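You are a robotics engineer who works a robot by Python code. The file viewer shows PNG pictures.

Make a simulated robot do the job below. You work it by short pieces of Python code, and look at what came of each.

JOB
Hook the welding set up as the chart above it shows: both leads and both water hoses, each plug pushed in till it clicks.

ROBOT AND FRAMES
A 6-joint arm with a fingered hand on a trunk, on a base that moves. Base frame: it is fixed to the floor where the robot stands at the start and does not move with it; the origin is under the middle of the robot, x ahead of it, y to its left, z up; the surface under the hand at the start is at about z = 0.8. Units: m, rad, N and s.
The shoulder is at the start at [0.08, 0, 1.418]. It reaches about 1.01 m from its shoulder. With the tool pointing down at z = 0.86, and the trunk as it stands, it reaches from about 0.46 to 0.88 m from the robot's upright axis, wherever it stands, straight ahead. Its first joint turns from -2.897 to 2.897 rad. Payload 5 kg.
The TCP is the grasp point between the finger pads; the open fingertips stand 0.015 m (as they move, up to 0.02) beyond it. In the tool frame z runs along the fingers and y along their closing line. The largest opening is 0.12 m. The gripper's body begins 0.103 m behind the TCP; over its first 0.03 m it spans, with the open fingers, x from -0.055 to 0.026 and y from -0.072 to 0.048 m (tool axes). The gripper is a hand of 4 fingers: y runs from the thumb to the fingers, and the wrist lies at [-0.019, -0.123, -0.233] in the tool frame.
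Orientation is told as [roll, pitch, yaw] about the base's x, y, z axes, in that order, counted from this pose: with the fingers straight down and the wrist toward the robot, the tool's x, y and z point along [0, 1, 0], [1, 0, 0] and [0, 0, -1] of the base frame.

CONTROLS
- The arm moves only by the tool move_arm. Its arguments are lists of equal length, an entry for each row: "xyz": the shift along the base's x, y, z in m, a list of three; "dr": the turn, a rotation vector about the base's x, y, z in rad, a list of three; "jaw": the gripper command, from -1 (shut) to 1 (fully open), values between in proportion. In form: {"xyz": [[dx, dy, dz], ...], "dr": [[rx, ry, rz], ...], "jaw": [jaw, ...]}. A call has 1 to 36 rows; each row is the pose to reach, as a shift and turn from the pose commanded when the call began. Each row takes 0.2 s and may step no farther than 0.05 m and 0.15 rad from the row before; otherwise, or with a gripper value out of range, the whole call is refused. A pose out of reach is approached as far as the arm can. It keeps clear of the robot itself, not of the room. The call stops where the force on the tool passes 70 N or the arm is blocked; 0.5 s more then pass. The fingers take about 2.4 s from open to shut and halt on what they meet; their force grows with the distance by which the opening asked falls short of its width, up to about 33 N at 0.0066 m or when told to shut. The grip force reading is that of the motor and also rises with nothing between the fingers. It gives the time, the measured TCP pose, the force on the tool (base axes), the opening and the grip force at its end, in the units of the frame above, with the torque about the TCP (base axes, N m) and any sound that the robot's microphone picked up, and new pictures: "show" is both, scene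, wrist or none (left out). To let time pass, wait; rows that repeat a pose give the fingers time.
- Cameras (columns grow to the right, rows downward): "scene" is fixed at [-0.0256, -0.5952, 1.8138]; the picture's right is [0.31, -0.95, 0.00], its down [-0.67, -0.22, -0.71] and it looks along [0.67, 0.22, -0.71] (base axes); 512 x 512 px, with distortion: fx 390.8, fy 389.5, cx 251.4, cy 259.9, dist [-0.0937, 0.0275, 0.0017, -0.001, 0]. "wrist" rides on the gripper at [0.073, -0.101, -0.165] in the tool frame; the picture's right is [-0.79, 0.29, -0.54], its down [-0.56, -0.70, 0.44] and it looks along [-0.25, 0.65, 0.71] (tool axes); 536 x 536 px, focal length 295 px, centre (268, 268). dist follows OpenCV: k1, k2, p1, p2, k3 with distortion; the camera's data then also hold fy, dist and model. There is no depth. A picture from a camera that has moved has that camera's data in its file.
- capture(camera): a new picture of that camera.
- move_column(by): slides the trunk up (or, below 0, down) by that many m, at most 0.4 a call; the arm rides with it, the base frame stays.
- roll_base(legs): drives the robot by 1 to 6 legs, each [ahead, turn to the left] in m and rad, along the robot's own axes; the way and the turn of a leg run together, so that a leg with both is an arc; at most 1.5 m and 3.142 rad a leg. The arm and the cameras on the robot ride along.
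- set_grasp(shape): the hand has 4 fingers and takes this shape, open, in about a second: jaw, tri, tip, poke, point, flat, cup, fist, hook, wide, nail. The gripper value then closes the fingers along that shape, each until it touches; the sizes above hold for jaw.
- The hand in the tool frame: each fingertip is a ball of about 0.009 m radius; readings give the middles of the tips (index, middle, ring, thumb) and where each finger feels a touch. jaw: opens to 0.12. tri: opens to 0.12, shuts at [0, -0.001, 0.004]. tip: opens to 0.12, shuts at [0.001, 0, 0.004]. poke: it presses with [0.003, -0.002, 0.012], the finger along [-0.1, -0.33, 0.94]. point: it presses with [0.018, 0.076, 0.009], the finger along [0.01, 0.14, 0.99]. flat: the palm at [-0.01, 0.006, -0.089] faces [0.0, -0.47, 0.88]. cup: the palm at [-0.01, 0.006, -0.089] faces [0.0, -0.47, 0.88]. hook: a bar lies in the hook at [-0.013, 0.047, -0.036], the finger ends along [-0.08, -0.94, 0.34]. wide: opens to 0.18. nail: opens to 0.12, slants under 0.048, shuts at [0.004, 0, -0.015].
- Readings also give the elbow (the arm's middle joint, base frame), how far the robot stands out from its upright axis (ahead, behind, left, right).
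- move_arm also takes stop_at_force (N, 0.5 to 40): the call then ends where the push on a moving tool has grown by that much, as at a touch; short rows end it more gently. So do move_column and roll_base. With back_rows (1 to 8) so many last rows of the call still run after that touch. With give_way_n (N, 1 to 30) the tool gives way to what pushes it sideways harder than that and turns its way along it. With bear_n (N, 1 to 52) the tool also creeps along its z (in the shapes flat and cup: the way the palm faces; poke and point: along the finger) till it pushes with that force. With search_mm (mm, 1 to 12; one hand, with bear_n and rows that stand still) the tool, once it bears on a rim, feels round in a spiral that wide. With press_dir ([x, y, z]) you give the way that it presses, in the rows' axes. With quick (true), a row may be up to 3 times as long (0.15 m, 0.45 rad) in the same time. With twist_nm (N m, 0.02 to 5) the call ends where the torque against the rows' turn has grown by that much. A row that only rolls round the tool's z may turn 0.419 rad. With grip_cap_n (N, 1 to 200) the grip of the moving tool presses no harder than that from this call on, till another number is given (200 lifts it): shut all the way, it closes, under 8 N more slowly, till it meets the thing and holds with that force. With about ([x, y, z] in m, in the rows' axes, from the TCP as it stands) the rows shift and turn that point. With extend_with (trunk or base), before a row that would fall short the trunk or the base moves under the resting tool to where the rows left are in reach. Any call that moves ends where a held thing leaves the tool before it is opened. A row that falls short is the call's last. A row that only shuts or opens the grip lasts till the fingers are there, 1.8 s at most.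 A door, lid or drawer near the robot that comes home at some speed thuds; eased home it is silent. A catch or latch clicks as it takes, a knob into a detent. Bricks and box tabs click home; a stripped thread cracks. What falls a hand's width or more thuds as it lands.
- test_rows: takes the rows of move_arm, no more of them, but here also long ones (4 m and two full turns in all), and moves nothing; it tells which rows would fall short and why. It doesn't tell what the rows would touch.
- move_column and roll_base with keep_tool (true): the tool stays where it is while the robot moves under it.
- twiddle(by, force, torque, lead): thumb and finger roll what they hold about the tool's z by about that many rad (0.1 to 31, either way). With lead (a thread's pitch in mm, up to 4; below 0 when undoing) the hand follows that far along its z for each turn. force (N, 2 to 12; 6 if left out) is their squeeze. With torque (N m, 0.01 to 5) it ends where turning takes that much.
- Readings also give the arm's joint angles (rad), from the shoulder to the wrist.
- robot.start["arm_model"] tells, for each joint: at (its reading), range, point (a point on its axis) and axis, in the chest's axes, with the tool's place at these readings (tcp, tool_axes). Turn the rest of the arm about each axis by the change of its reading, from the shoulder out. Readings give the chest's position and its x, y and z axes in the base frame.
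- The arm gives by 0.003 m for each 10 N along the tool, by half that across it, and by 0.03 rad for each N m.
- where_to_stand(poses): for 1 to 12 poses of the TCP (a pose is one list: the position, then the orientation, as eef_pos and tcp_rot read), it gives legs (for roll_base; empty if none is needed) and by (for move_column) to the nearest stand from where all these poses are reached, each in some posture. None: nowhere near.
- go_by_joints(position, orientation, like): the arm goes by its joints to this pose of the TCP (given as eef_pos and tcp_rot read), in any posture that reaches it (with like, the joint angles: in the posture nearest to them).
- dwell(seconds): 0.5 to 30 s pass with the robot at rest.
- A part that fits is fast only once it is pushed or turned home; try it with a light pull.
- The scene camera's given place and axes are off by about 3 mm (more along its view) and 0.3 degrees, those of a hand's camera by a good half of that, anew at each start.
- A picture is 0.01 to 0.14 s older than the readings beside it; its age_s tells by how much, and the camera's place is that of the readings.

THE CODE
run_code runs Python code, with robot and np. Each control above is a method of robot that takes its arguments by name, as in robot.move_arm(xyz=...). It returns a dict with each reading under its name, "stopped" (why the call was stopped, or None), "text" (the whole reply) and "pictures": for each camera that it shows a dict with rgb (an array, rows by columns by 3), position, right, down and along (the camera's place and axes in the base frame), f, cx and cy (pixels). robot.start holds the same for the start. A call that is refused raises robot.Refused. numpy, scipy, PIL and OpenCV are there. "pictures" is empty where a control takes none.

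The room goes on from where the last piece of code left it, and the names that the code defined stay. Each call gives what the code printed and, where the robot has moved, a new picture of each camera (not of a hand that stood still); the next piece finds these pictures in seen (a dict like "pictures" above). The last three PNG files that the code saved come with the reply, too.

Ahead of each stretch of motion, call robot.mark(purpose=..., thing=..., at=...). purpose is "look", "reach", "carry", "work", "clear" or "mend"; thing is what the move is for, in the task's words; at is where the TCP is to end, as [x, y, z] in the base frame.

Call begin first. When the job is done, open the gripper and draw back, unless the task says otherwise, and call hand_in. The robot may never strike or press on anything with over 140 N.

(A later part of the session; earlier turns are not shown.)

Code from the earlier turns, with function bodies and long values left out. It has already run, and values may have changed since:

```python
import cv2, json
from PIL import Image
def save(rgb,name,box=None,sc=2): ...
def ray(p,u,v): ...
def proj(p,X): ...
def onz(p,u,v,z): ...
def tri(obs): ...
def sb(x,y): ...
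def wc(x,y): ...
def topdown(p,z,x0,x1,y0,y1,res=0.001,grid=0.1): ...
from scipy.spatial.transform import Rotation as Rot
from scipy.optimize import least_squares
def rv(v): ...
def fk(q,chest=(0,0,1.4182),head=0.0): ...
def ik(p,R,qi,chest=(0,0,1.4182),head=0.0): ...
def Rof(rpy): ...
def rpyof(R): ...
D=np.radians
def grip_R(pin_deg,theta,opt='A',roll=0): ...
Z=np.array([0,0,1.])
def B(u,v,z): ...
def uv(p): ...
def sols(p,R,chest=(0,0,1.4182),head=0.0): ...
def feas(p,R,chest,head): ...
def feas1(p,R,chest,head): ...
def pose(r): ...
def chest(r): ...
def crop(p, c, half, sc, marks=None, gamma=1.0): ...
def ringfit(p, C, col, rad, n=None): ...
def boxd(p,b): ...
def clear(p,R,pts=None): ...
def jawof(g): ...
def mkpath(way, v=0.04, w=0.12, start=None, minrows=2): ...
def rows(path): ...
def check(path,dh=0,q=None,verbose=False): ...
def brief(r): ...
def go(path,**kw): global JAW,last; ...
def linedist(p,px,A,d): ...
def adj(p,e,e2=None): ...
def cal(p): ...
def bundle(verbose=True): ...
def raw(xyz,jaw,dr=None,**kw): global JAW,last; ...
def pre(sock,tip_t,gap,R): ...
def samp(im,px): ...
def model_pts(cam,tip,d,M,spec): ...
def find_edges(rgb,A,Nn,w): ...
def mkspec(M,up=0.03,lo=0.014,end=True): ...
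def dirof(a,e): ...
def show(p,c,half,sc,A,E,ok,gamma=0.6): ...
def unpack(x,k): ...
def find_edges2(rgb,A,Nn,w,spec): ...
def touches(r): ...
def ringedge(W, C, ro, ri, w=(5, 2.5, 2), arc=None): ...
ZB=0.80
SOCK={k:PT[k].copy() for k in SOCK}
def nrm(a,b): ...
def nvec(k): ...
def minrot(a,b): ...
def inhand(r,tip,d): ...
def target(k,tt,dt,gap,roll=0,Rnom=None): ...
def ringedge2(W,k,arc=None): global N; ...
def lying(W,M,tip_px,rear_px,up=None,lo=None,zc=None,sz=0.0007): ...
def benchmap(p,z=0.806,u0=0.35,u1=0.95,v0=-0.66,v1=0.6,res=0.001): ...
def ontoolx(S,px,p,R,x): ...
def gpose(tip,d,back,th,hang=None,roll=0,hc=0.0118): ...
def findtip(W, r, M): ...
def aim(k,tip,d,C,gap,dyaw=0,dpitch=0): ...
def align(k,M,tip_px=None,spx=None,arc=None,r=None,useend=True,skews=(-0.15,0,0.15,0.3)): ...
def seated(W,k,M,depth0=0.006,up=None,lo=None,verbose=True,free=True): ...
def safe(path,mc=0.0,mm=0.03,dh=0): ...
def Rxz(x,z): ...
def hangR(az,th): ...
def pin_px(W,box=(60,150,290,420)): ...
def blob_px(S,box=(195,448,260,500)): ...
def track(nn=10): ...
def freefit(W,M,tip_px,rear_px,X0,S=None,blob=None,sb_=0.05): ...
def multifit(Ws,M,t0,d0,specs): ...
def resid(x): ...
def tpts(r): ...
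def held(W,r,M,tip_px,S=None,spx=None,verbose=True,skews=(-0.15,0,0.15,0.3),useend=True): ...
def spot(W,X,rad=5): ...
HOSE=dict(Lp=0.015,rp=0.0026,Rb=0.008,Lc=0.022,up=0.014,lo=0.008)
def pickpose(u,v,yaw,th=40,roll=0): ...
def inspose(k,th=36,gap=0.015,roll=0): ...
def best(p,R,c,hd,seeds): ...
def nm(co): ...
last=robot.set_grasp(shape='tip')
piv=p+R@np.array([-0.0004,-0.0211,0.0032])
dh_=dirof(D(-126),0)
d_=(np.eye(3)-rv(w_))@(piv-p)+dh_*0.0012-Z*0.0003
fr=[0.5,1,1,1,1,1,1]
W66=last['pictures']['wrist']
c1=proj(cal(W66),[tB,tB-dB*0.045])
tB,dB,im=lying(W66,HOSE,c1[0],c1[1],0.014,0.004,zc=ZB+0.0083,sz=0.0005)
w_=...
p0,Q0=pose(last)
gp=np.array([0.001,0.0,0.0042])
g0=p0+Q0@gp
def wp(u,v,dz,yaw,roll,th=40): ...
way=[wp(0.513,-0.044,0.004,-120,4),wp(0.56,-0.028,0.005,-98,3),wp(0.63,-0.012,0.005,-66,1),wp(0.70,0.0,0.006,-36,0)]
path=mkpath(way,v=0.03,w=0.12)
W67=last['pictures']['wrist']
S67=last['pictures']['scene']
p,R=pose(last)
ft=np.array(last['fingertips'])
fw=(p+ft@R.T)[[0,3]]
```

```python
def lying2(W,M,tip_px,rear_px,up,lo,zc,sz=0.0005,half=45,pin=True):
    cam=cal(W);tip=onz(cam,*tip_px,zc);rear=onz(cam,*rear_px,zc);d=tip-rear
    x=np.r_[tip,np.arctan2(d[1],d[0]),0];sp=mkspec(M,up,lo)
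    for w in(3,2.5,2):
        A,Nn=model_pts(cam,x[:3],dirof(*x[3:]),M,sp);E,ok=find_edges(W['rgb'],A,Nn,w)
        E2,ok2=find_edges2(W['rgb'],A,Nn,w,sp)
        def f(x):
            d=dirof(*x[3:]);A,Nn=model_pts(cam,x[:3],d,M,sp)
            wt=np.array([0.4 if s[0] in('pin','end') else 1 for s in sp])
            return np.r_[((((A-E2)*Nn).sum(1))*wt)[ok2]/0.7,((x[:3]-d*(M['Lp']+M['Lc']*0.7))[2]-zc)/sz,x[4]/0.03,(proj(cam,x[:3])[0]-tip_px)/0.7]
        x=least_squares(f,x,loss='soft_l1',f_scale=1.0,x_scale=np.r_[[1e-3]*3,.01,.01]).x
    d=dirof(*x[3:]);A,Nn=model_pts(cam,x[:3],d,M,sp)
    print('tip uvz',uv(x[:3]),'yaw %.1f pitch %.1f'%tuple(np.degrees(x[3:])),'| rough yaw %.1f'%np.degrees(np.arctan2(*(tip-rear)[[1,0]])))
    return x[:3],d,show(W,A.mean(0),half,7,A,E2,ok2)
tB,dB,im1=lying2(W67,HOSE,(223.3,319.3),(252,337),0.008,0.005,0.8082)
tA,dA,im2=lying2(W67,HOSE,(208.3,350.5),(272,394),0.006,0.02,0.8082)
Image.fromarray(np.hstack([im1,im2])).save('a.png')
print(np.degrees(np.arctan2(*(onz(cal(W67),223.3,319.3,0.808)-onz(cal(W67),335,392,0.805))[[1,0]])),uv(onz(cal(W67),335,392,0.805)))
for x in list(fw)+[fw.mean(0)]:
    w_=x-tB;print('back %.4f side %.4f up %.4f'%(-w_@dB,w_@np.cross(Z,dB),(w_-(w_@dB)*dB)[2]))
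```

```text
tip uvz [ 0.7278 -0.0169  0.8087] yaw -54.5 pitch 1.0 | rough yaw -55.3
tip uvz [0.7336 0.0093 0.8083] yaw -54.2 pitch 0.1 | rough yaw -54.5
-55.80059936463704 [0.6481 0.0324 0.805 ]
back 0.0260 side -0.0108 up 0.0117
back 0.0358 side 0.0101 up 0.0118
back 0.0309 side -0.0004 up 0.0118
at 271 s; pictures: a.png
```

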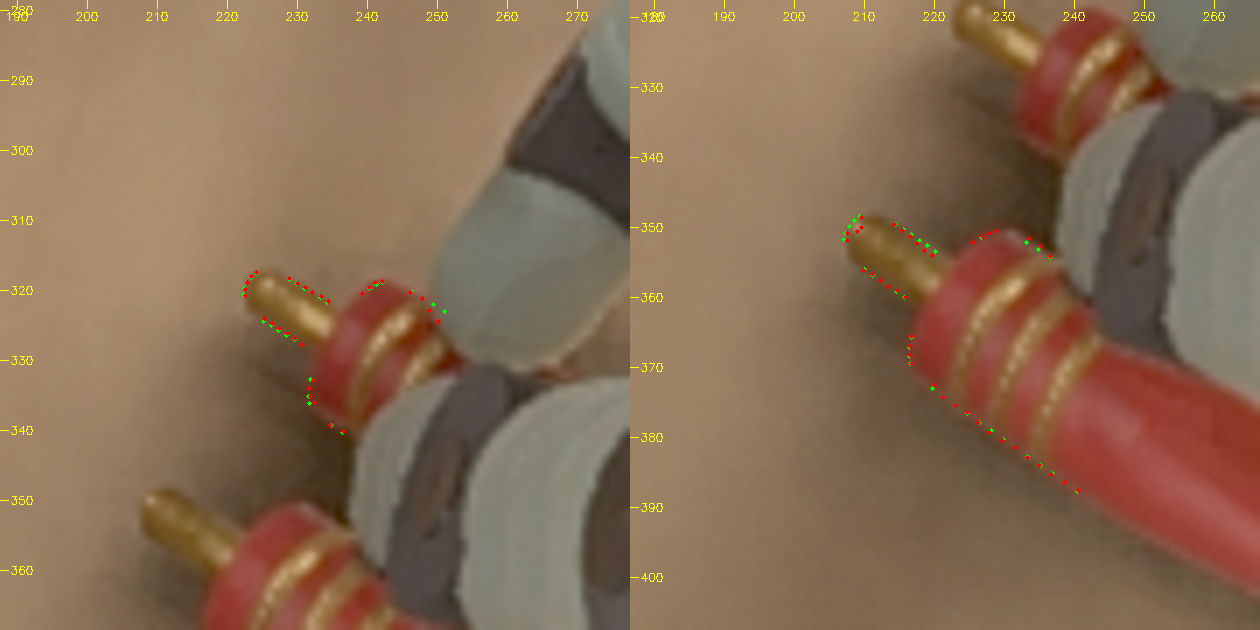

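```python
p0,Q0=pose(last);gp=np.array([0.001,0.0,0.0042])
dh_=dirof(D(-54.5),0);g=tB-dh_*0.033;Rg=grip_R(-59,35,'A',7)
def at(z): 
    x=g.copy();x[2]=z;return x-Rg@gp
j=jawof(0.021)
robot.mark(purpose="mend",thing="red hose plug (grip it lower)",at=at(0.81).tolist())
path=mkpath([(at(0.8205),Rg,j)],v=0.03,w=0.11);P,Q,J,_,_=path;J[:]=j
go(safe((P,Q,J,p0,Q0),0.0),grip_cap_n=14)
raw([-Z*a for a in(0.003,0.006,0.008,0.009,0.010,0.011,0.012,0.013)],j,stop_at_force=6,show='wrist')
def tipsinfo():
    p,R=pose(last);ft=np.array(last['fingertips']);fw=(p+ft@R.T)[[0,3]];print('tips',[uv(x) for x in fw],'touch',[uv(p+R@t) for t in tpts(last)]);return fw
fw=tipsinfo();W68=last['pictures']['wrist']
Image.fromarray(crop(W68,(245,345),50,9,list(proj(cal(W68),[tB,tB-dB*0.0145])),0.6)).save('a.png')
```

```text
rows 5 ikerr 0.0000 margin 0.73 clear (np.float64(0.017), 'ring', 'bench') q end [-0.15  0.48  1.25 -0.62 -1.28  1.94]
t 272.4 uvz [0.6954 0.0018 0.8209] stopped None F(uvz) [-0.4 -0.3  0.2] T [0.02, 0.03, 0.0] gap 0.0186 grip 0.1 q [-0.145, 0.482, 0.0, 1.248, -0.618, -1.278, 1.939]
fingertips: [[0.001, 0.0193, 0.0049], [-0.0113, -0.0039, -0.0617], [-0.0334, -0.0095, -0.0668], [0.0003, -0.0197, 0.0039]]
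joints allow a turn about the tool's z of: [1.396, -1.222]
t 273.7 uvz [0.6954 0.0019 0.8174] stopped stopped in row 4: the force on the tool changed by as much as was asked; the commanded pose now lies on the row's line, as far along as the tool got F(uvz) [-0.2 -0.1  1.1] T [0.02, 0.0, 0.01] gap 0.0185 grip 0.0 q [-0.148, 0.48, 0.0, 1.239, -0.627, -1.267, 1.951]
fingertips: [[0.0002, 0.0189, 0.0049], [-0.0115, -0.0053, -0.0561], [-0.0327, -0.009, -0.065], [0.0003, -0.0197, 0.0039]]
touch: [[-0.0063, 0.0198, 0.014], -, -, -]
joints allow a turn about the tool's z of: [1.396, -1.222]
stopped in row 4: the force on the tool changed by as much as was asked; the commanded pose now lies on the row's line, as far along as the tool got
tips [array([ 0.6873, -0.0148,  0.8113]), array([0.7089, 0.0168, 0.8167])] touch [array([ 0.6875, -0.0144,  0.8001])]
at 274 s; pictures: scene, wrist, a.png
```

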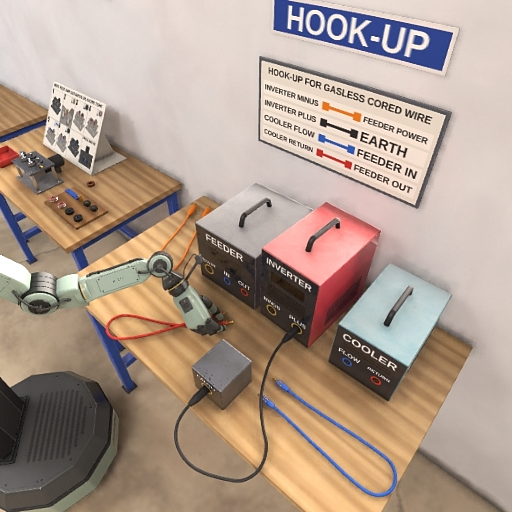

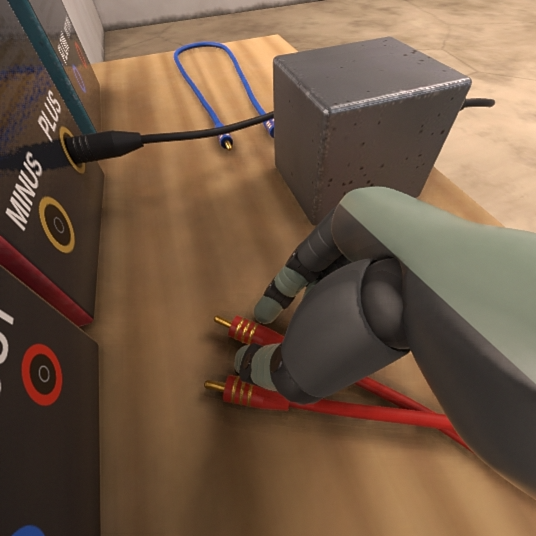

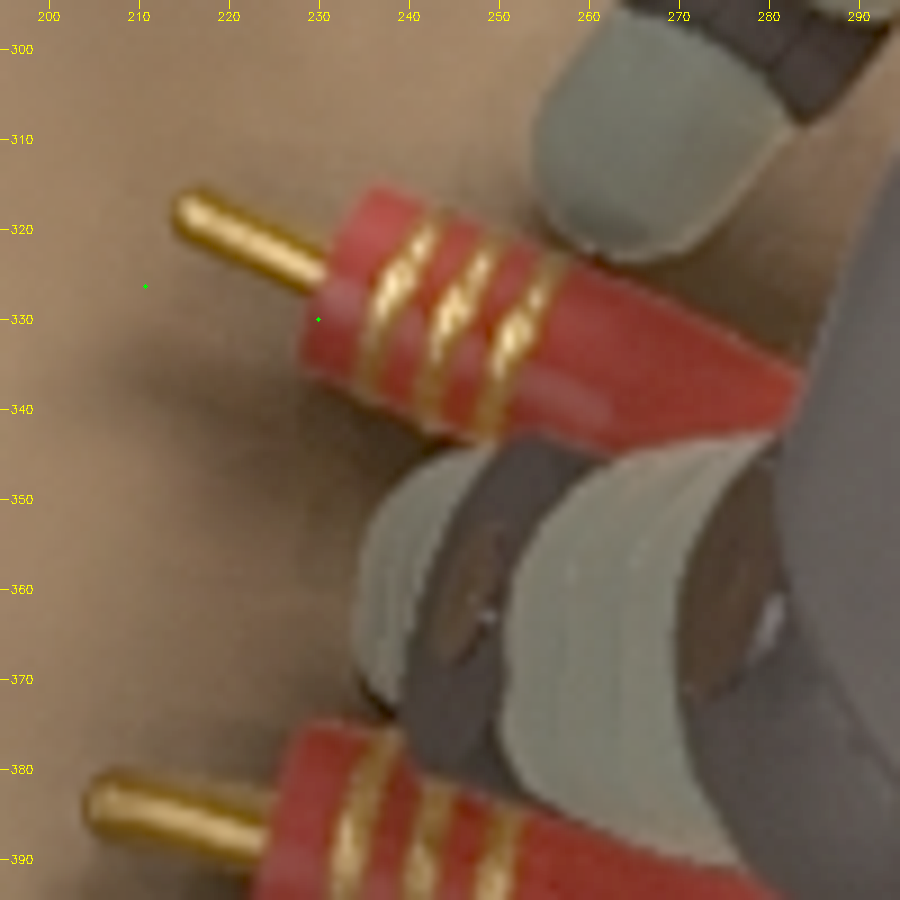

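```python
tB,dB,im1=lying2(W68,HOSE,(214,317.5),(280,343),0.02,0.012,0.8082)
tA,dA,im2=lying2(W68,HOSE,(204,383.5),(288,400),0.006,0.02,0.8082)
Image.fromarray(np.hstack([im1,im2])).save('a.png')
def rel(t,d):
    p,R=pose(last);ft=np.array(last['fingertips']);fw=(p+ft@R.T)[[0,3]]
    for x in list(fw)+[fw.mean(0)]:
        w_=x-t;print('back %.4f side %.4f up %.4f'%(-w_@d,w_@np.cross(Z,d),(w_-(w_@d)*d)[2]))
rel(tB,dB)
```

```text
tip uvz [ 0.7236 -0.021   0.8102] yaw -64.1 pitch 3.6 | rough yaw -65.6
tip uvz [0.7397 0.0214 0.8086] yaw -52.8 pitch 0.6 | rough yaw -53.5
back 0.0316 side -0.0185 up 0.0031
back 0.0351 side 0.0195 up 0.0087
back 0.0333 side 0.0005 up 0.0059
at 274 s; pictures: a.png
```

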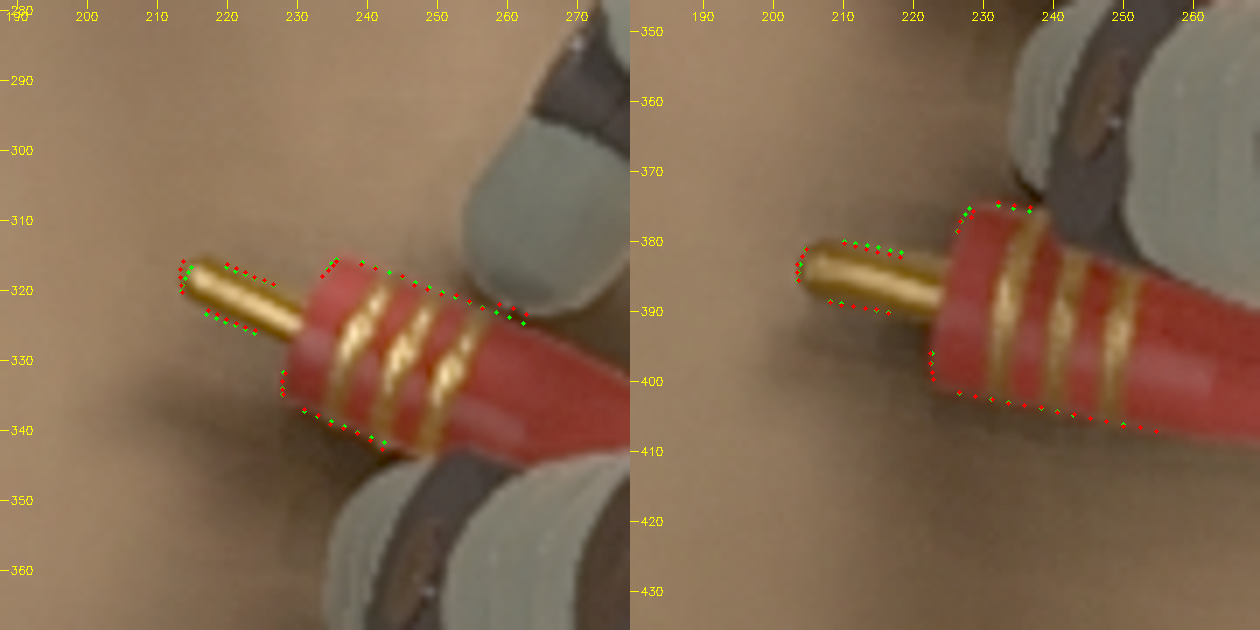

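```python
p0,Q0=pose(last);piv=B(0.6875,-0.0144,0.806)
Rg=grip_R(-67,35,'A',0.5);Rd=Rg@Q0.T;w_=Rot.from_matrix(Rd).as_rotvec()
g=tB-dirof(D(-64.1),0)*0.032;g[2]=0.8118
tp=np.array([0.0003,-0.0004,0.0044]);d_=g-Rg@tp-p0;print(uv(d_))
j=jawof(0.0195)
raw([d_*0.4+Z*0.001,d_*0.8+Z*0.001,d_],j,dr=[w_*0.4,w_*0.8,w_])
raw([[0,0,0]]*5,j,bear_n=10,press_dir=[0,0,-1],show='wrist');tipsinfo()
W69=last['pictures']['wrist'];c1=proj(cal(W69),[tB,tB-dB*0.045])
tB,dB,im1=lying2(W69,HOSE,c1[0],c1[1],0.02,0.010,0.8082);rel(tB,dB);Image.fromarray(im1).save('a.png')
```

```text
[ 0.0013 -0.0008 -0.0022]
t 275.2 uvz [0.6977 0.0024 0.814 ] stopped None F(uvz) [-0.8  0.3  2.2] T [0.0, -0.05, 0.05] gap 0.0208 grip 0.1 q [-0.211, 0.55, 0.0, 1.079, -0.799, -1.333, 2.145]
fingertips: [[0.002, 0.0184, 0.005], [-0.0115, -0.0053, -0.0561], [-0.0327, -0.009, -0.065], [0.0006, -0.0198, 0.0031]]
touch: [[-0.0053, 0.019, 0.0143], -, -, [-0.0072, -0.0224, 0.0138]]
joints allow a turn about the tool's z of: [1.222, -1.396]
t 276.7 uvz [0.6975 0.002  0.8137] stopped None F(uvz) [-0.2 -1.6  8.7] T [-0.1, 0.02, -0.02] gap 0.0217 grip 1.2 q [-0.211, 0.552, 0.0, 1.073, -0.803, -1.33, 2.149]
mean force: [-0.06, 1.52, 8.2]
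fingertips: [[0.002, 0.0184, 0.005], [-0.0103, -0.0028, -0.0553], [-0.0327, -0.009, -0.065], [0.0012, -0.0203, 0.0033]]
touch: [[-0.0052, 0.0194, 0.0146], -, -, [-0.0067, -0.0215, 0.014]]
joints allow a turn about the tool's z of: [1.222, -1.396]
tips [array([ 0.6883, -0.0146,  0.8105]), array([0.7134, 0.0149, 0.812 ])] touch [array([ 0.6875, -0.015 ,  0.7985]), array([0.7142, 0.0161, 0.7987])]
tip uvz [ 0.7233 -0.0208  0.81  ] yaw -65.8 pitch 3.3 | rough yaw -66.0
back 0.0301 side -0.0186 up 0.0022
back 0.0309 side 0.0200 up 0.0037
back 0.0305 side 0.0007 up 0.0030
at 277 s; pictures: scene, wrist, a.png
```

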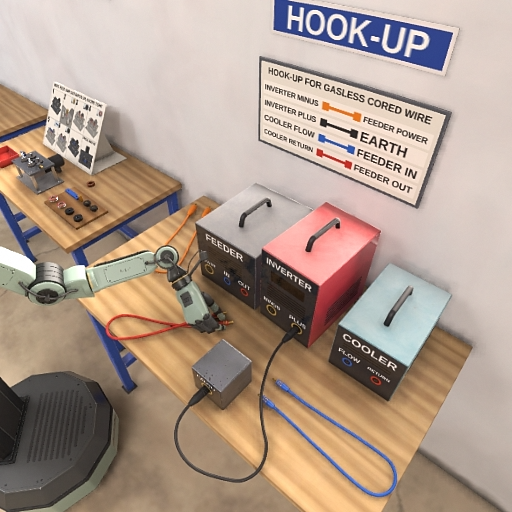

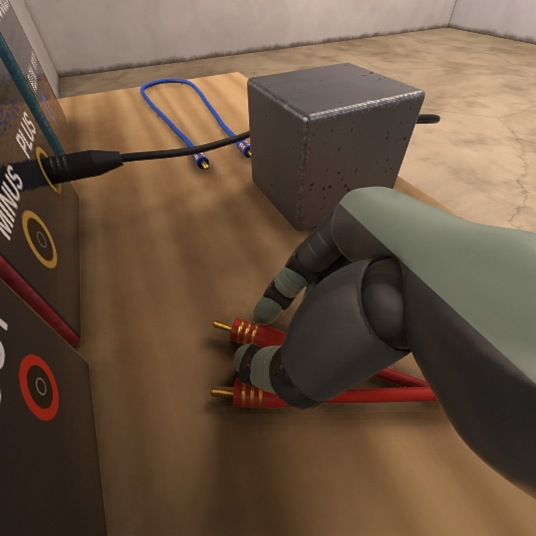

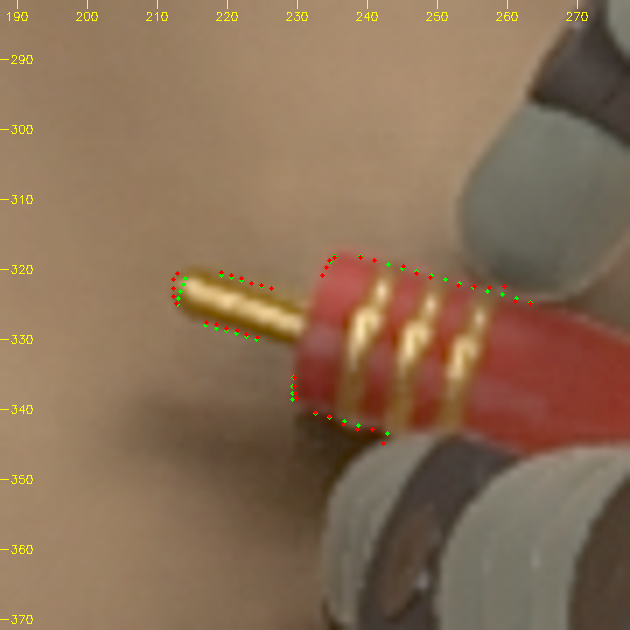

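```python
raw([[0,0,0]]*3,-1,bear_n=10,press_dir=[0,0,-1],grip_cap_n=12);tipsinfo()
robot.mark(purpose="carry",thing="red hose plug to FEEDER OUT",at=(SOCK['out']-nvec('out')*0.02).tolist())
raw([Z*0.006,Z*0.016],-1,show='wrist');tipsinfo()
W70=last['pictures']['wrist'];Image.fromarray(np.hstack([crop(W69,(245,345),45,8,None,0.6),crop(W70,(245,345),45,8,None,0.6)])).save('a.png')
```

```text
t 278.0 uvz [0.6983 0.0016 0.8127] stopped None F(uvz) [0.9 2.2 9.1] T [0.08, -0.12, 0.03] gap 0.0168 grip 11.1 q [-0.211, 0.552, 0.0, 1.072, -0.799, -1.328, 2.149]
mean force: [1.84, 2.25, 8.62]
fingertips: [[0.0032, 0.0125, 0.0043], [-0.011, -0.0046, -0.0682], [-0.0339, -0.0064, -0.0764], [0.002, -0.0163, 0.0035]]
touch: [[0.0019, 0.0053, 0.005], -, -, [-0.001, -0.013, 0.0076]]
joints allow a turn about the tool's z of: [1.222, -1.396]
tips [array([ 0.6936, -0.0111,  0.8108]), array([0.7121, 0.0111, 0.8112])] touch [array([ 0.698 , -0.0053,  0.8096]), array([0.7098, 0.0088, 0.8061])]
t 279.4 uvz [0.698  0.0016 0.8241] stopped stopped in row 2: the held thing left the tool; the commanded pose is now the measured one F(uvz) [ 0.3 -0.5  0.1] T [0.01, -0.05, 0.02] gap 0.0084 grip 0.0 q [-0.209, 0.55, 0.0, 1.108, -0.796, -1.356, 2.119]
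fingertips: [[0.0023, 0.0131, 0.0053], [-0.0124, -0.0041, -0.0554], [-0.0325, -0.0072, -0.0652], [-0.0009, -0.0113, 0.0035]]
joints allow a turn about the tool's z of: [1.222, -1.396]
stopped in row 2: the held thing left the tool; the commanded pose is now the measured one
tips [array([ 0.6927, -0.0113,  0.8209]), array([0.7066, 0.0091, 0.8208])] touch []
at 280 s; pictures: scene, wrist, a.png
```

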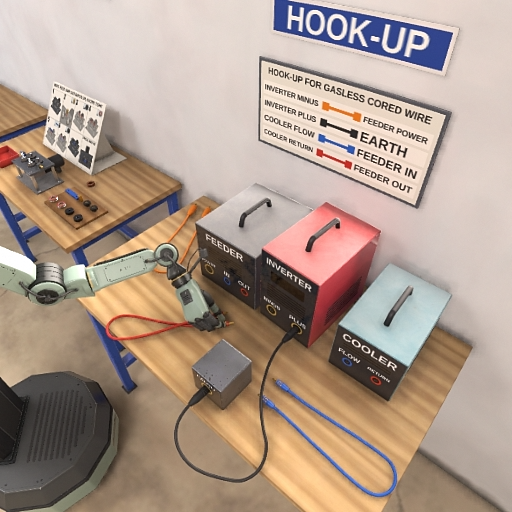

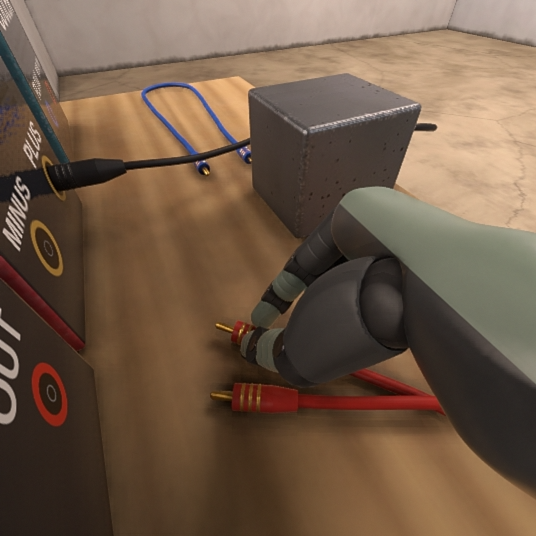

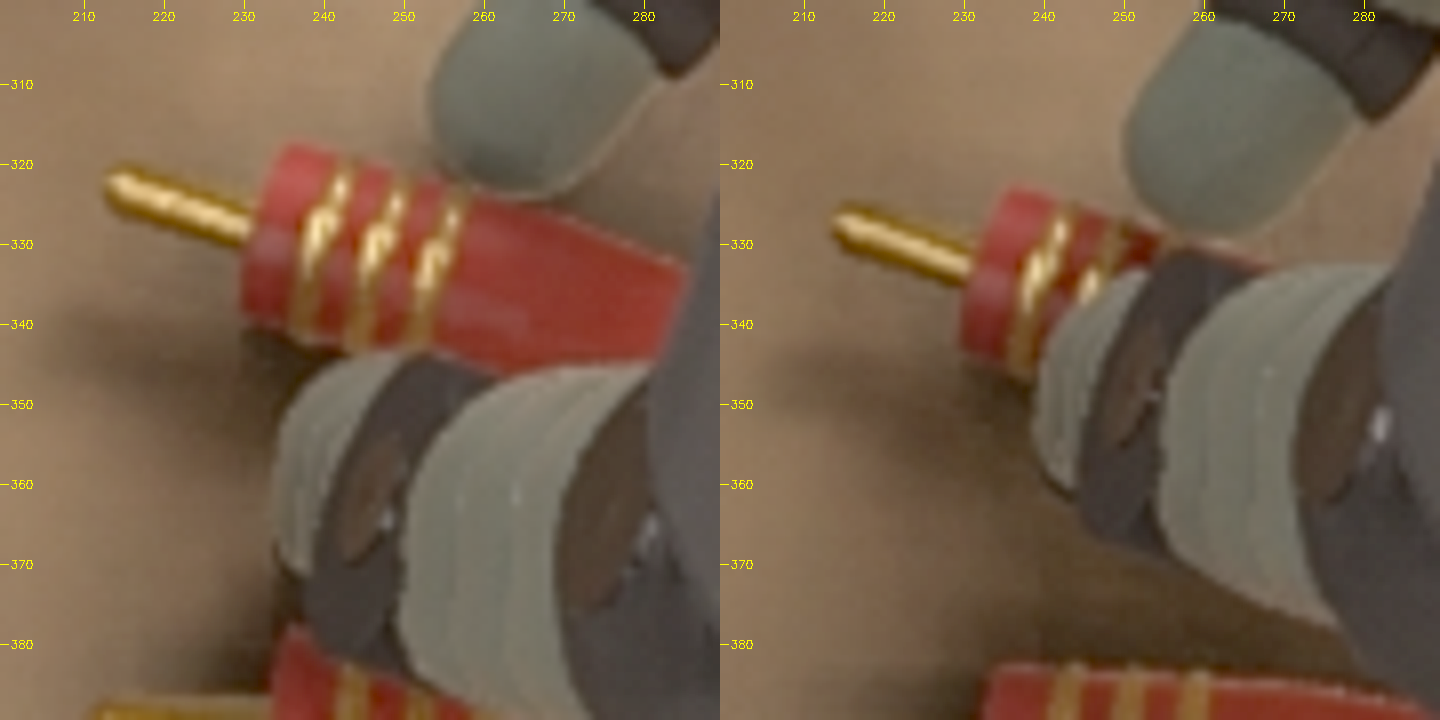

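```python
p0,Q0=pose(last)
tB,dB,im1=lying2(W70,HOSE,(214,327),(262,340),0.012,0.004,0.8082)
dh_=dirof(np.arctan2(dB[1],dB[0]),0);g=tB-dh_*0.034;g[2]=0.842
robot.mark(purpose="mend",thing="red hose plug (take it with the nail pinch)",at=g.tolist())
go(safe(mkpath([(g,grip_R(-67,20,'A',0),jawof(0.03))],v=0.03,w=0.11),0.0))
last=robot.set_grasp(shape='nail');JAW=1.0;brief(last)
raw([[0,0,0]],jawof(0.026),show='both');tipsinfo()
W71=last['pictures']['wrist'];S71=last['pictures']['scene']
Image.fromarray(np.hstack([crop(W71,(290,310),100,4,None,0.6),crop(S71,(205,310),40,10,None,0.7)])).save('a.png')
```

```text
tip uvz [ 0.7246 -0.0247  0.8105] yaw -67.0 pitch 4.4 | rough yaw -66.7
rows 4 ikerr 0.0000 margin 0.48 clear (np.float64(0.008), 'cam', 'feeder') q end [-0.19  0.73  0.92 -0.71 -1.53  1.94]
t 281.2 uvz [ 0.6997 -0.0028  0.8407] stopped None F(uvz) [-0.   0.3  0. ] T [0.01, -0.01, 0.01] gap 0.0244 grip 0.1 q [-0.185, 0.724, 0.0, 0.939, -0.709, -1.532, 1.929]
fingertips: [[0.0009, 0.0234, 0.0054], [-0.0109, -0.0036, -0.0546], [-0.033, -0.0081, -0.0658], [0.0002, -0.0238, 0.0042]]
joints allow a turn about the tool's z of: [0.524, -3.491]
t 282.1 uvz [ 0.6997 -0.0026  0.8407] stopped None F(uvz) [-0.7 -0.4 -0.7] T [-0.01, -0.03, -0.01] gap 0.1083 grip 0.1 q [-0.185, 0.723, 0.0, 0.941, -0.709, -1.532, 1.929]
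fingertips: [[0.0, 0.0665, 0.0029], [-0.0109, -0.0036, -0.0546], [-0.033, -0.0081, -0.0658], [0.0001, -0.0683, 0.0028]]
t 284.8 uvz [ 0.6996 -0.0027  0.8406] stopped None F(uvz) [-0.7  0.6  0.2] T [-0.03, 0.01, 0.0] gap 0.0267 grip 0.1 q [-0.185, 0.723, 0.0, 0.941, -0.709, -1.532, 1.929]
mean force: [-0.06, -0.04, 0.02]
fingertips: [[0.0037, 0.0222, -0.0153], [-0.0126, -0.0043, -0.0558], [-0.0328, -0.0085, -0.0645], [0.0031, -0.0232, -0.0164]]
joints allow a turn about the tool's z of: [0.524, -3.491]
tips [array([ 0.6832, -0.0178,  0.8562]), array([0.7134, 0.0161, 0.8571])] touch []
at 285 s; pictures: scene, wrist, a.png
```

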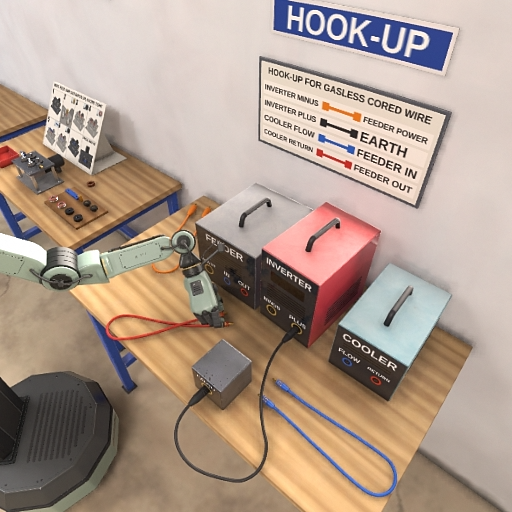

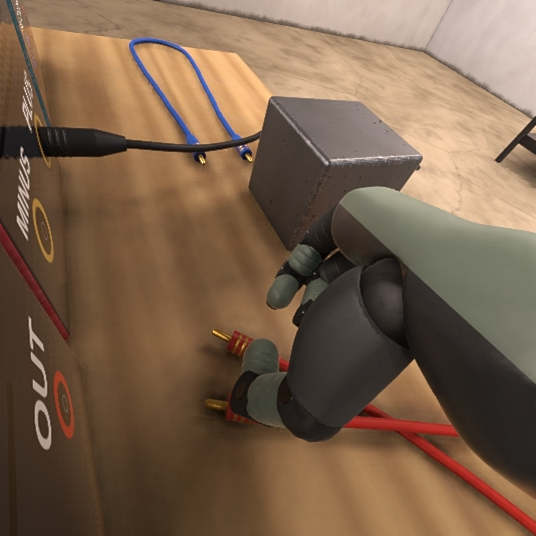

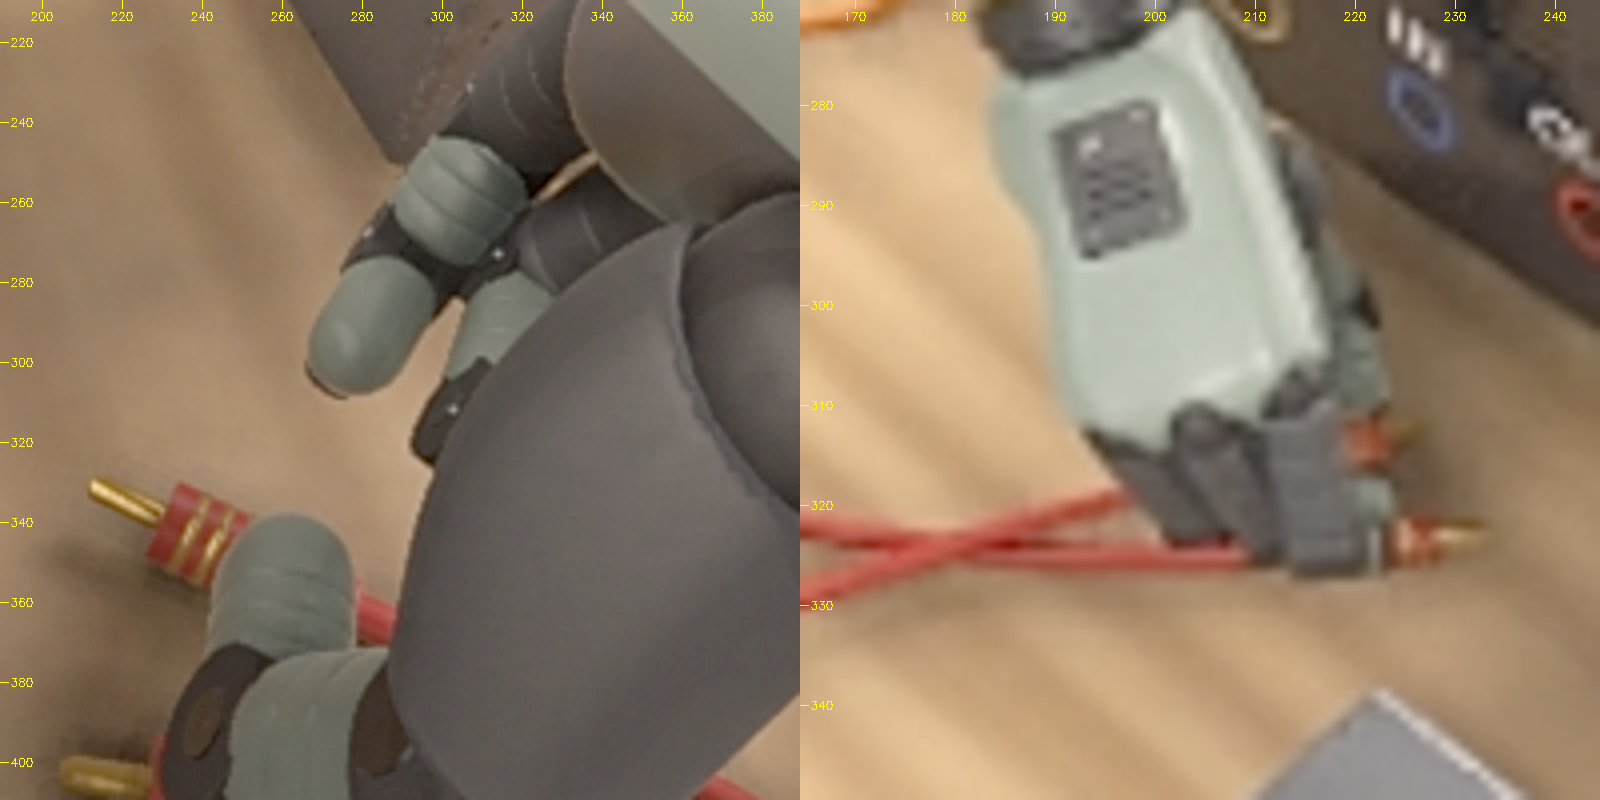

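```python
c1=proj(cal(W71),[tB,tB-dB*0.06]);print(c1)
tB,dB,im1=lying2(W71,HOSE,(212.5,330.5),(285,365),0.010,0.008,0.8078)
NP=np.array([0.0034,-0.0005,-0.0158])
yawB=np.degrees(np.arctan2(dB[1],dB[0]));dh_=dirof(D(yawB),0)
Rg=grip_R(yawB-1,24,'A',-0.5);g=tB-dh_*0.035;g[2]=0.822
robot.mark(purpose="reach",thing="red hose plug",at=(g-Rg@NP-Z*0.012).tolist())
j=jawof(0.026)
go(safe(mkpath([(g-Rg@NP,Rg,j)],v=0.02,w=0.1),0.0))
raw([-Z*a for a in(0.003,0.006,0.008,0.009,0.010,0.011,0.012,0.013,0.014,0.015)],j,stop_at_force=4,show='both');tipsinfo();rel(tB,dB)
W72=last['pictures']['wrist'];S72=last['pictures']['scene']
Image.fromarray(np.hstack([crop(W72,(270,320),66,6,list(proj(cal(W72),[tB,tB-dB*0.0145])),0.6),crop(S72,(210,318),33,12,None,0.7)])).save('a.png')
```

```text
[[209.8501 332.9848]
 [280.9775 365.1508]]
tip uvz [ 0.7214 -0.0262  0.8086] yaw -69.6 pitch 1.4 | rough yaw -70.3
rows 3 ikerr 0.0000 margin 0.51 clear (np.float64(0.01), 'cam', 'feeder') q end [-0.2   0.74  0.79 -0.76 -1.43  2.12]
t 285.9 uvz [ 0.6981 -0.002   0.8067] stopped None F(uvz) [-0.4  0.2 -0.2] T [-0.02, 0.03, -0.02] gap 0.0268 grip 0.1 q [-0.202, 0.728, 0.0, 0.803, -0.761, -1.442, 2.119]
fingertips: [[0.0037, 0.0222, -0.0153], [-0.0123, -0.0049, -0.0546], [-0.0335, -0.0084, -0.0654], [0.0031, -0.0232, -0.0164]]
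joints allow a turn about the tool's z of: [0.349, -3.665]
t 287.0 uvz [ 0.6973 -0.0044  0.807 ] stopped stopped in row 3: the force on the tool changed by as much as was asked; the commanded pose now lies on the row's line, as far along as the tool got F(uvz) [ 0.7 -0.5  2.1] T [0.03, -0.03, -0.02] gap 0.0268 grip 0.0 q [-0.201, 0.728, 0.0, 0.803, -0.757, -1.44, 2.117]
fingertips: [[0.0037, 0.0222, -0.0153], [-0.0123, -0.0049, -0.0546], [-0.0335, -0.0084, -0.0654], [0.0031, -0.0232, -0.0164]]
touch: [-, -, -, [-0.0022, -0.0399, -0.0116]]
joints allow a turn about the tool's z of: [0.349, -3.665]
stopped in row 3: the force on the tool changed by as much as was asked; the commanded pose now lies on the row's line, as far along as the tool got
tips [array([ 0.6793, -0.0175,  0.8227]), array([0.7116, 0.0145, 0.823 ])] touch [array([0.7216, 0.028 , 0.8163])]
back 0.0353 side -0.0240 up 0.0150
back 0.0355 side 0.0214 up 0.0153
back 0.0354 side -0.0013 up 0.0151
at 287 s; pictures: scene, wrist, a.png
```

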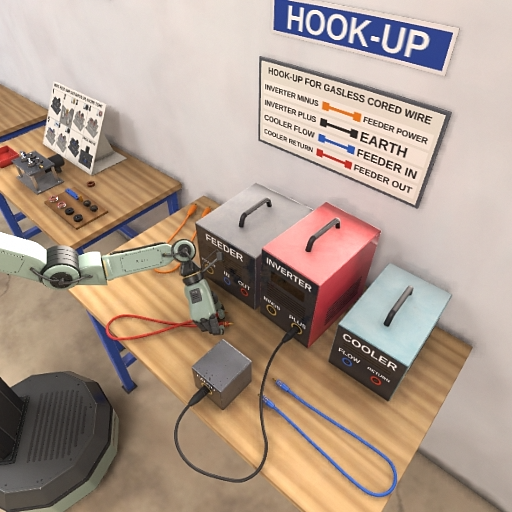

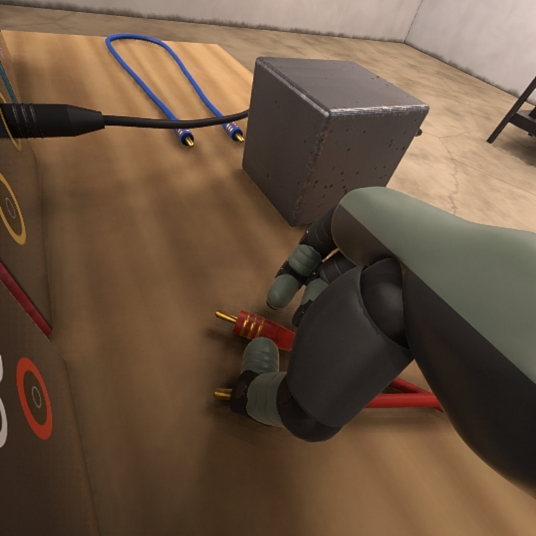

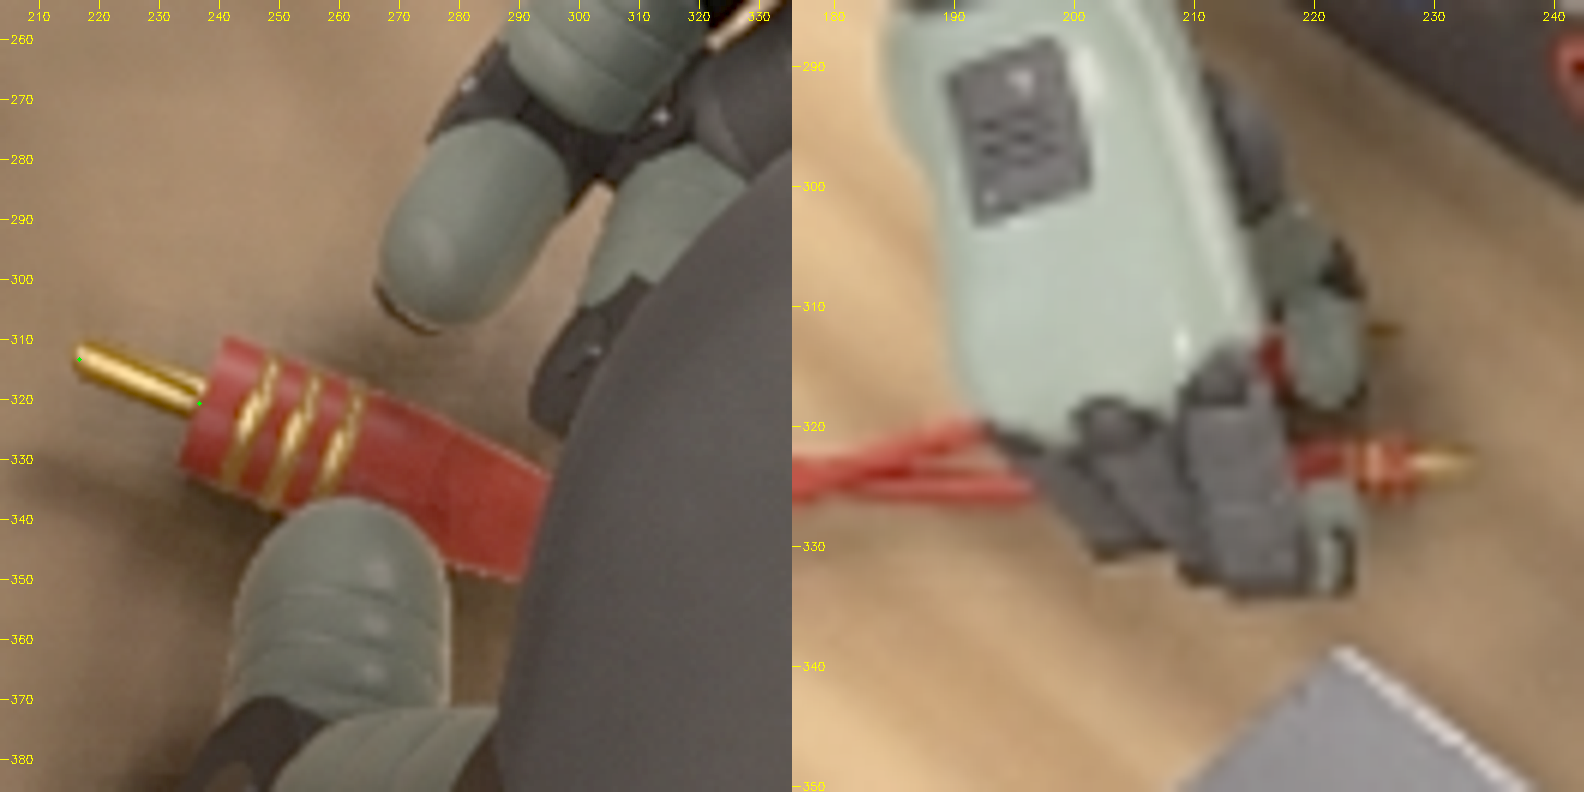

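```python
p0,Q0=pose(last);rt=-np.cross(Z,dh_);j=jawof(0.026)
seq=[(0.002,0.001),(0.009,0),(0.016,-0.002),(0.023,-0.005),(0.029,-0.008),(0.031,-0.010),(0.031,-0.011),(0.031,-0.012),(0.031,-0.013),(0.031,-0.014),(0.031,-0.015)]
rot=-D(5)
robot.mark(purpose="reach",thing="red hose plug",at=(p0+rt*0.031-Z*0.012).tolist())
raw([rt*a+Z*b-dh_*a*0.06 for a,b in seq],j,dr=[Z*rot*a/0.031 for a,b in seq],stop_at_force=4.5,show='both');tipsinfo()
W73=last['pictures']['wrist'];S73=last['pictures']['scene']
Image.fromarray(np.hstack([crop(W73,(270,320),66,6,None,0.6),crop(S73,(207,322),33,12,None,0.7)])).save('a.png')
```

```text
t 288.9 uvz [ 0.6844 -0.016   0.8044] stopped stopped in row 5: the force on the tool changed by as much as was asked; the commanded pose now lies on the row's line, as far along as the tool got F(uvz) [ 0.7 -0.7  2.7] T [0.07, -0.13, 0.0] gap 0.0271 grip 0.1 q [-0.178, 0.737, 0.0, 0.78, -0.757, -1.45, 2.164]
fingertips: [[0.0037, 0.0222, -0.0153], [-0.0123, -0.0049, -0.0546], [-0.0335, -0.0084, -0.0654], [0.0031, -0.0232, -0.0164]]
touch: [-, -, -, [-0.0054, -0.0508, -0.0144]]
joints allow a turn about the tool's z of: [0.349, -3.665]
stopped in row 5: the force on the tool changed by as much as was asked; the commanded pose now lies on the row's line, as far along as the tool got
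tips [array([ 0.6654, -0.0279,  0.8199]), array([0.6998, 0.0018, 0.8206])] touch [array([0.7166, 0.0247, 0.8152])]
at 289 s; pictures: scene, wrist, a.png
```

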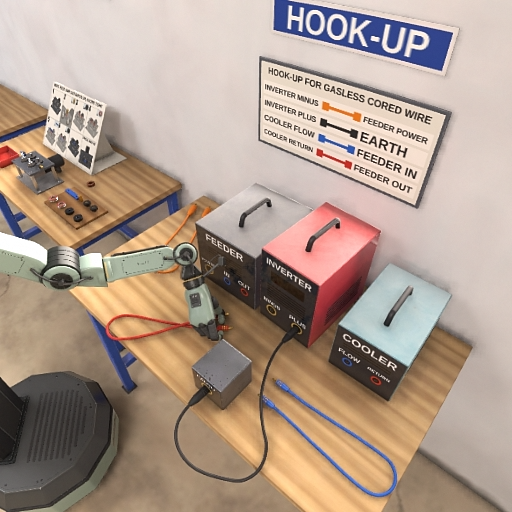

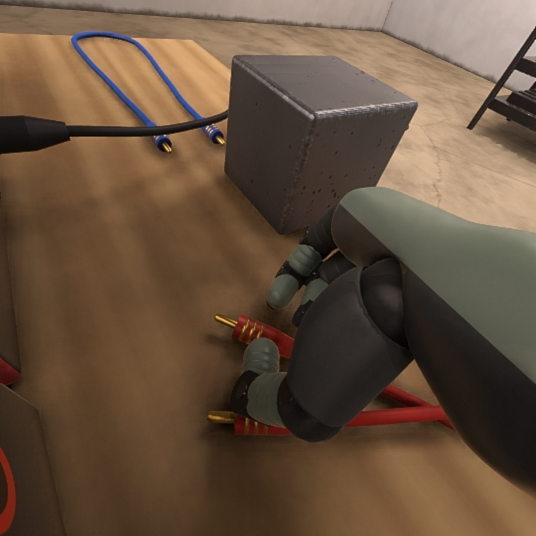

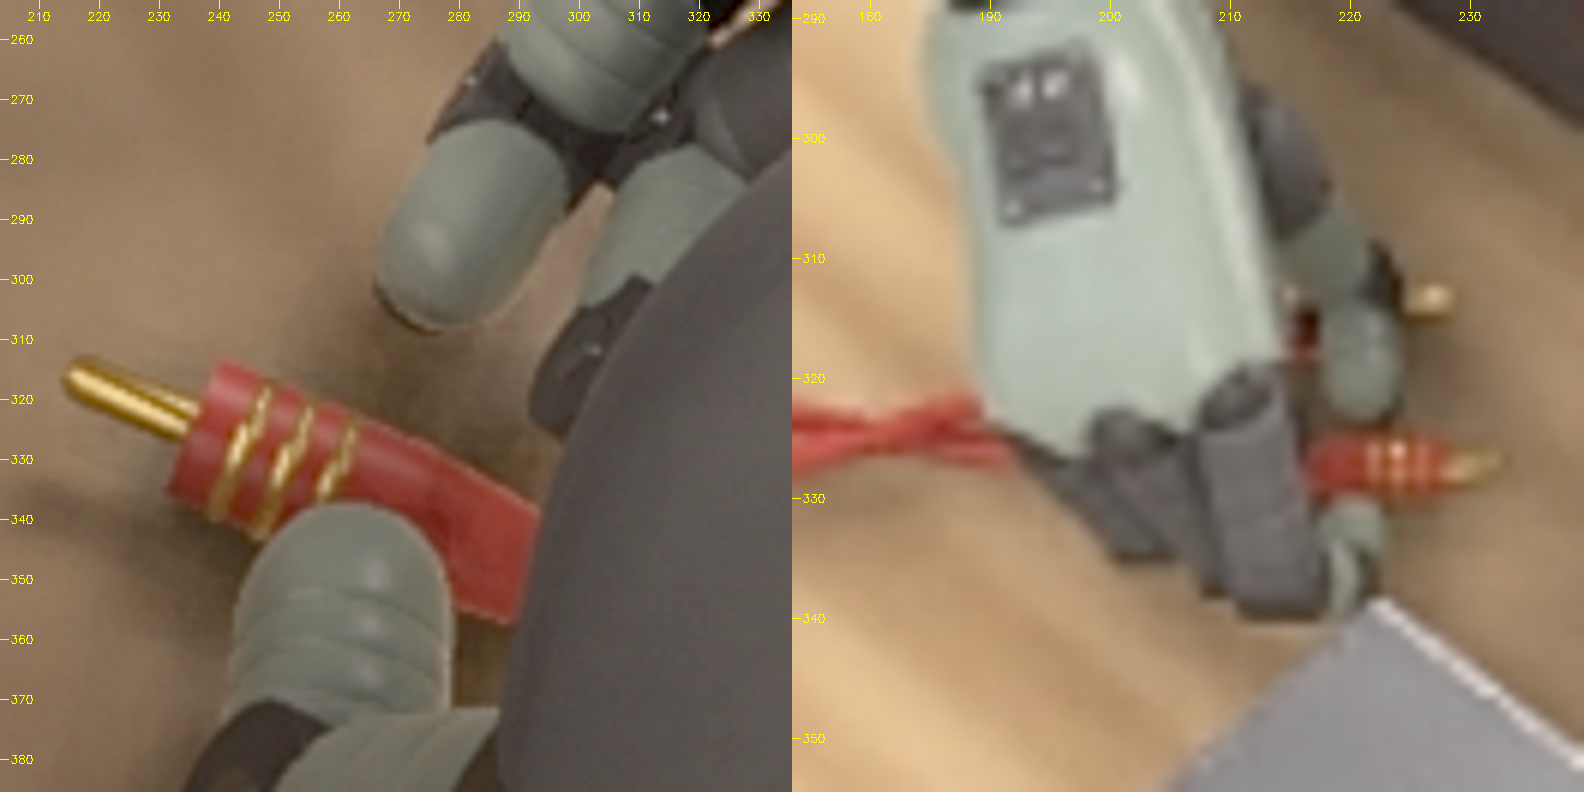

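```python
tB,dB,im1=lying2(W73,HOSE,(214.5,315.5),(290,349),0.02,0.008,0.8078);rel(tB,dB)
p0,Q0=pose(last);rt=Q0[:,1].copy();rt[2]=0;rt/=np.linalg.norm(rt);fwd=np.cross(Z,rt)
seq=[(0.001,0.002),(0.009,0.002),(0.016,0.0),(0.018,-0.003),(0.018,-0.006),(0.018,-0.008),(0.018,-0.009),(0.018,-0.010),(0.018,-0.011),(0.018,-0.012),(0.018,-0.013)]
rot=-D(7)
robot.mark(purpose="reach",thing="red hose plug",at=(p0+rt*0.018-Z*0.01).tolist())
raw([rt*a+Z*b for a,b in seq],j,dr=[Z*rot*a/0.018 for a,b in seq],stop_at_force=4.5,show='both');tipsinfo()
W74=last['pictures']['wrist'];S74=last['pictures']['scene']
Image.fromarray(np.hstack([crop(W74,(270,320),66,6,None,0.6),crop(S74,(205,326),33,12,None,0.7)])).save('a.png')
```

```text
tip uvz [ 0.7077 -0.037   0.8095] yaw -74.9 pitch 3.1 | rough yaw -78.4
back 0.0331 side -0.0270 up 0.0122
back 0.0345 side 0.0183 up 0.0130
back 0.0338 side -0.0043 up 0.0126
t 292.1 uvz [ 0.6697 -0.0259  0.7944] stopped stopped in row 11: the force on the tool changed by as much as was asked; the commanded pose now lies on the row's line, as far along as the tool got F(uvz) [-0.4 -0.2  2.6] T [0.02, -0.1, 0.02] gap 0.0271 grip 0.0 q [-0.162, 0.826, 0.0, 0.578, -0.764, -1.45, 2.318]
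fingertips: [[0.0037, 0.0222, -0.0153], [-0.0123, -0.0049, -0.0546], [-0.0335, -0.0084, -0.0654], [0.0031, -0.0232, -0.0164]]
touch: [-, -, -, [-0.0027, -0.0253, -0.0078]]
joints allow a turn about the tool's z of: [0.175, -3.84]
stopped in row 11: the force on the tool changed by as much as was asked; the commanded pose now lies on the row's line, as far along as the tool got
tips [array([ 0.6496, -0.0355,  0.81  ]), array([ 0.6873, -0.0102,  0.8106])] touch [array([ 0.6881, -0.0076,  0.8003])]
at 292 s; pictures: scene, wrist, a.png
```

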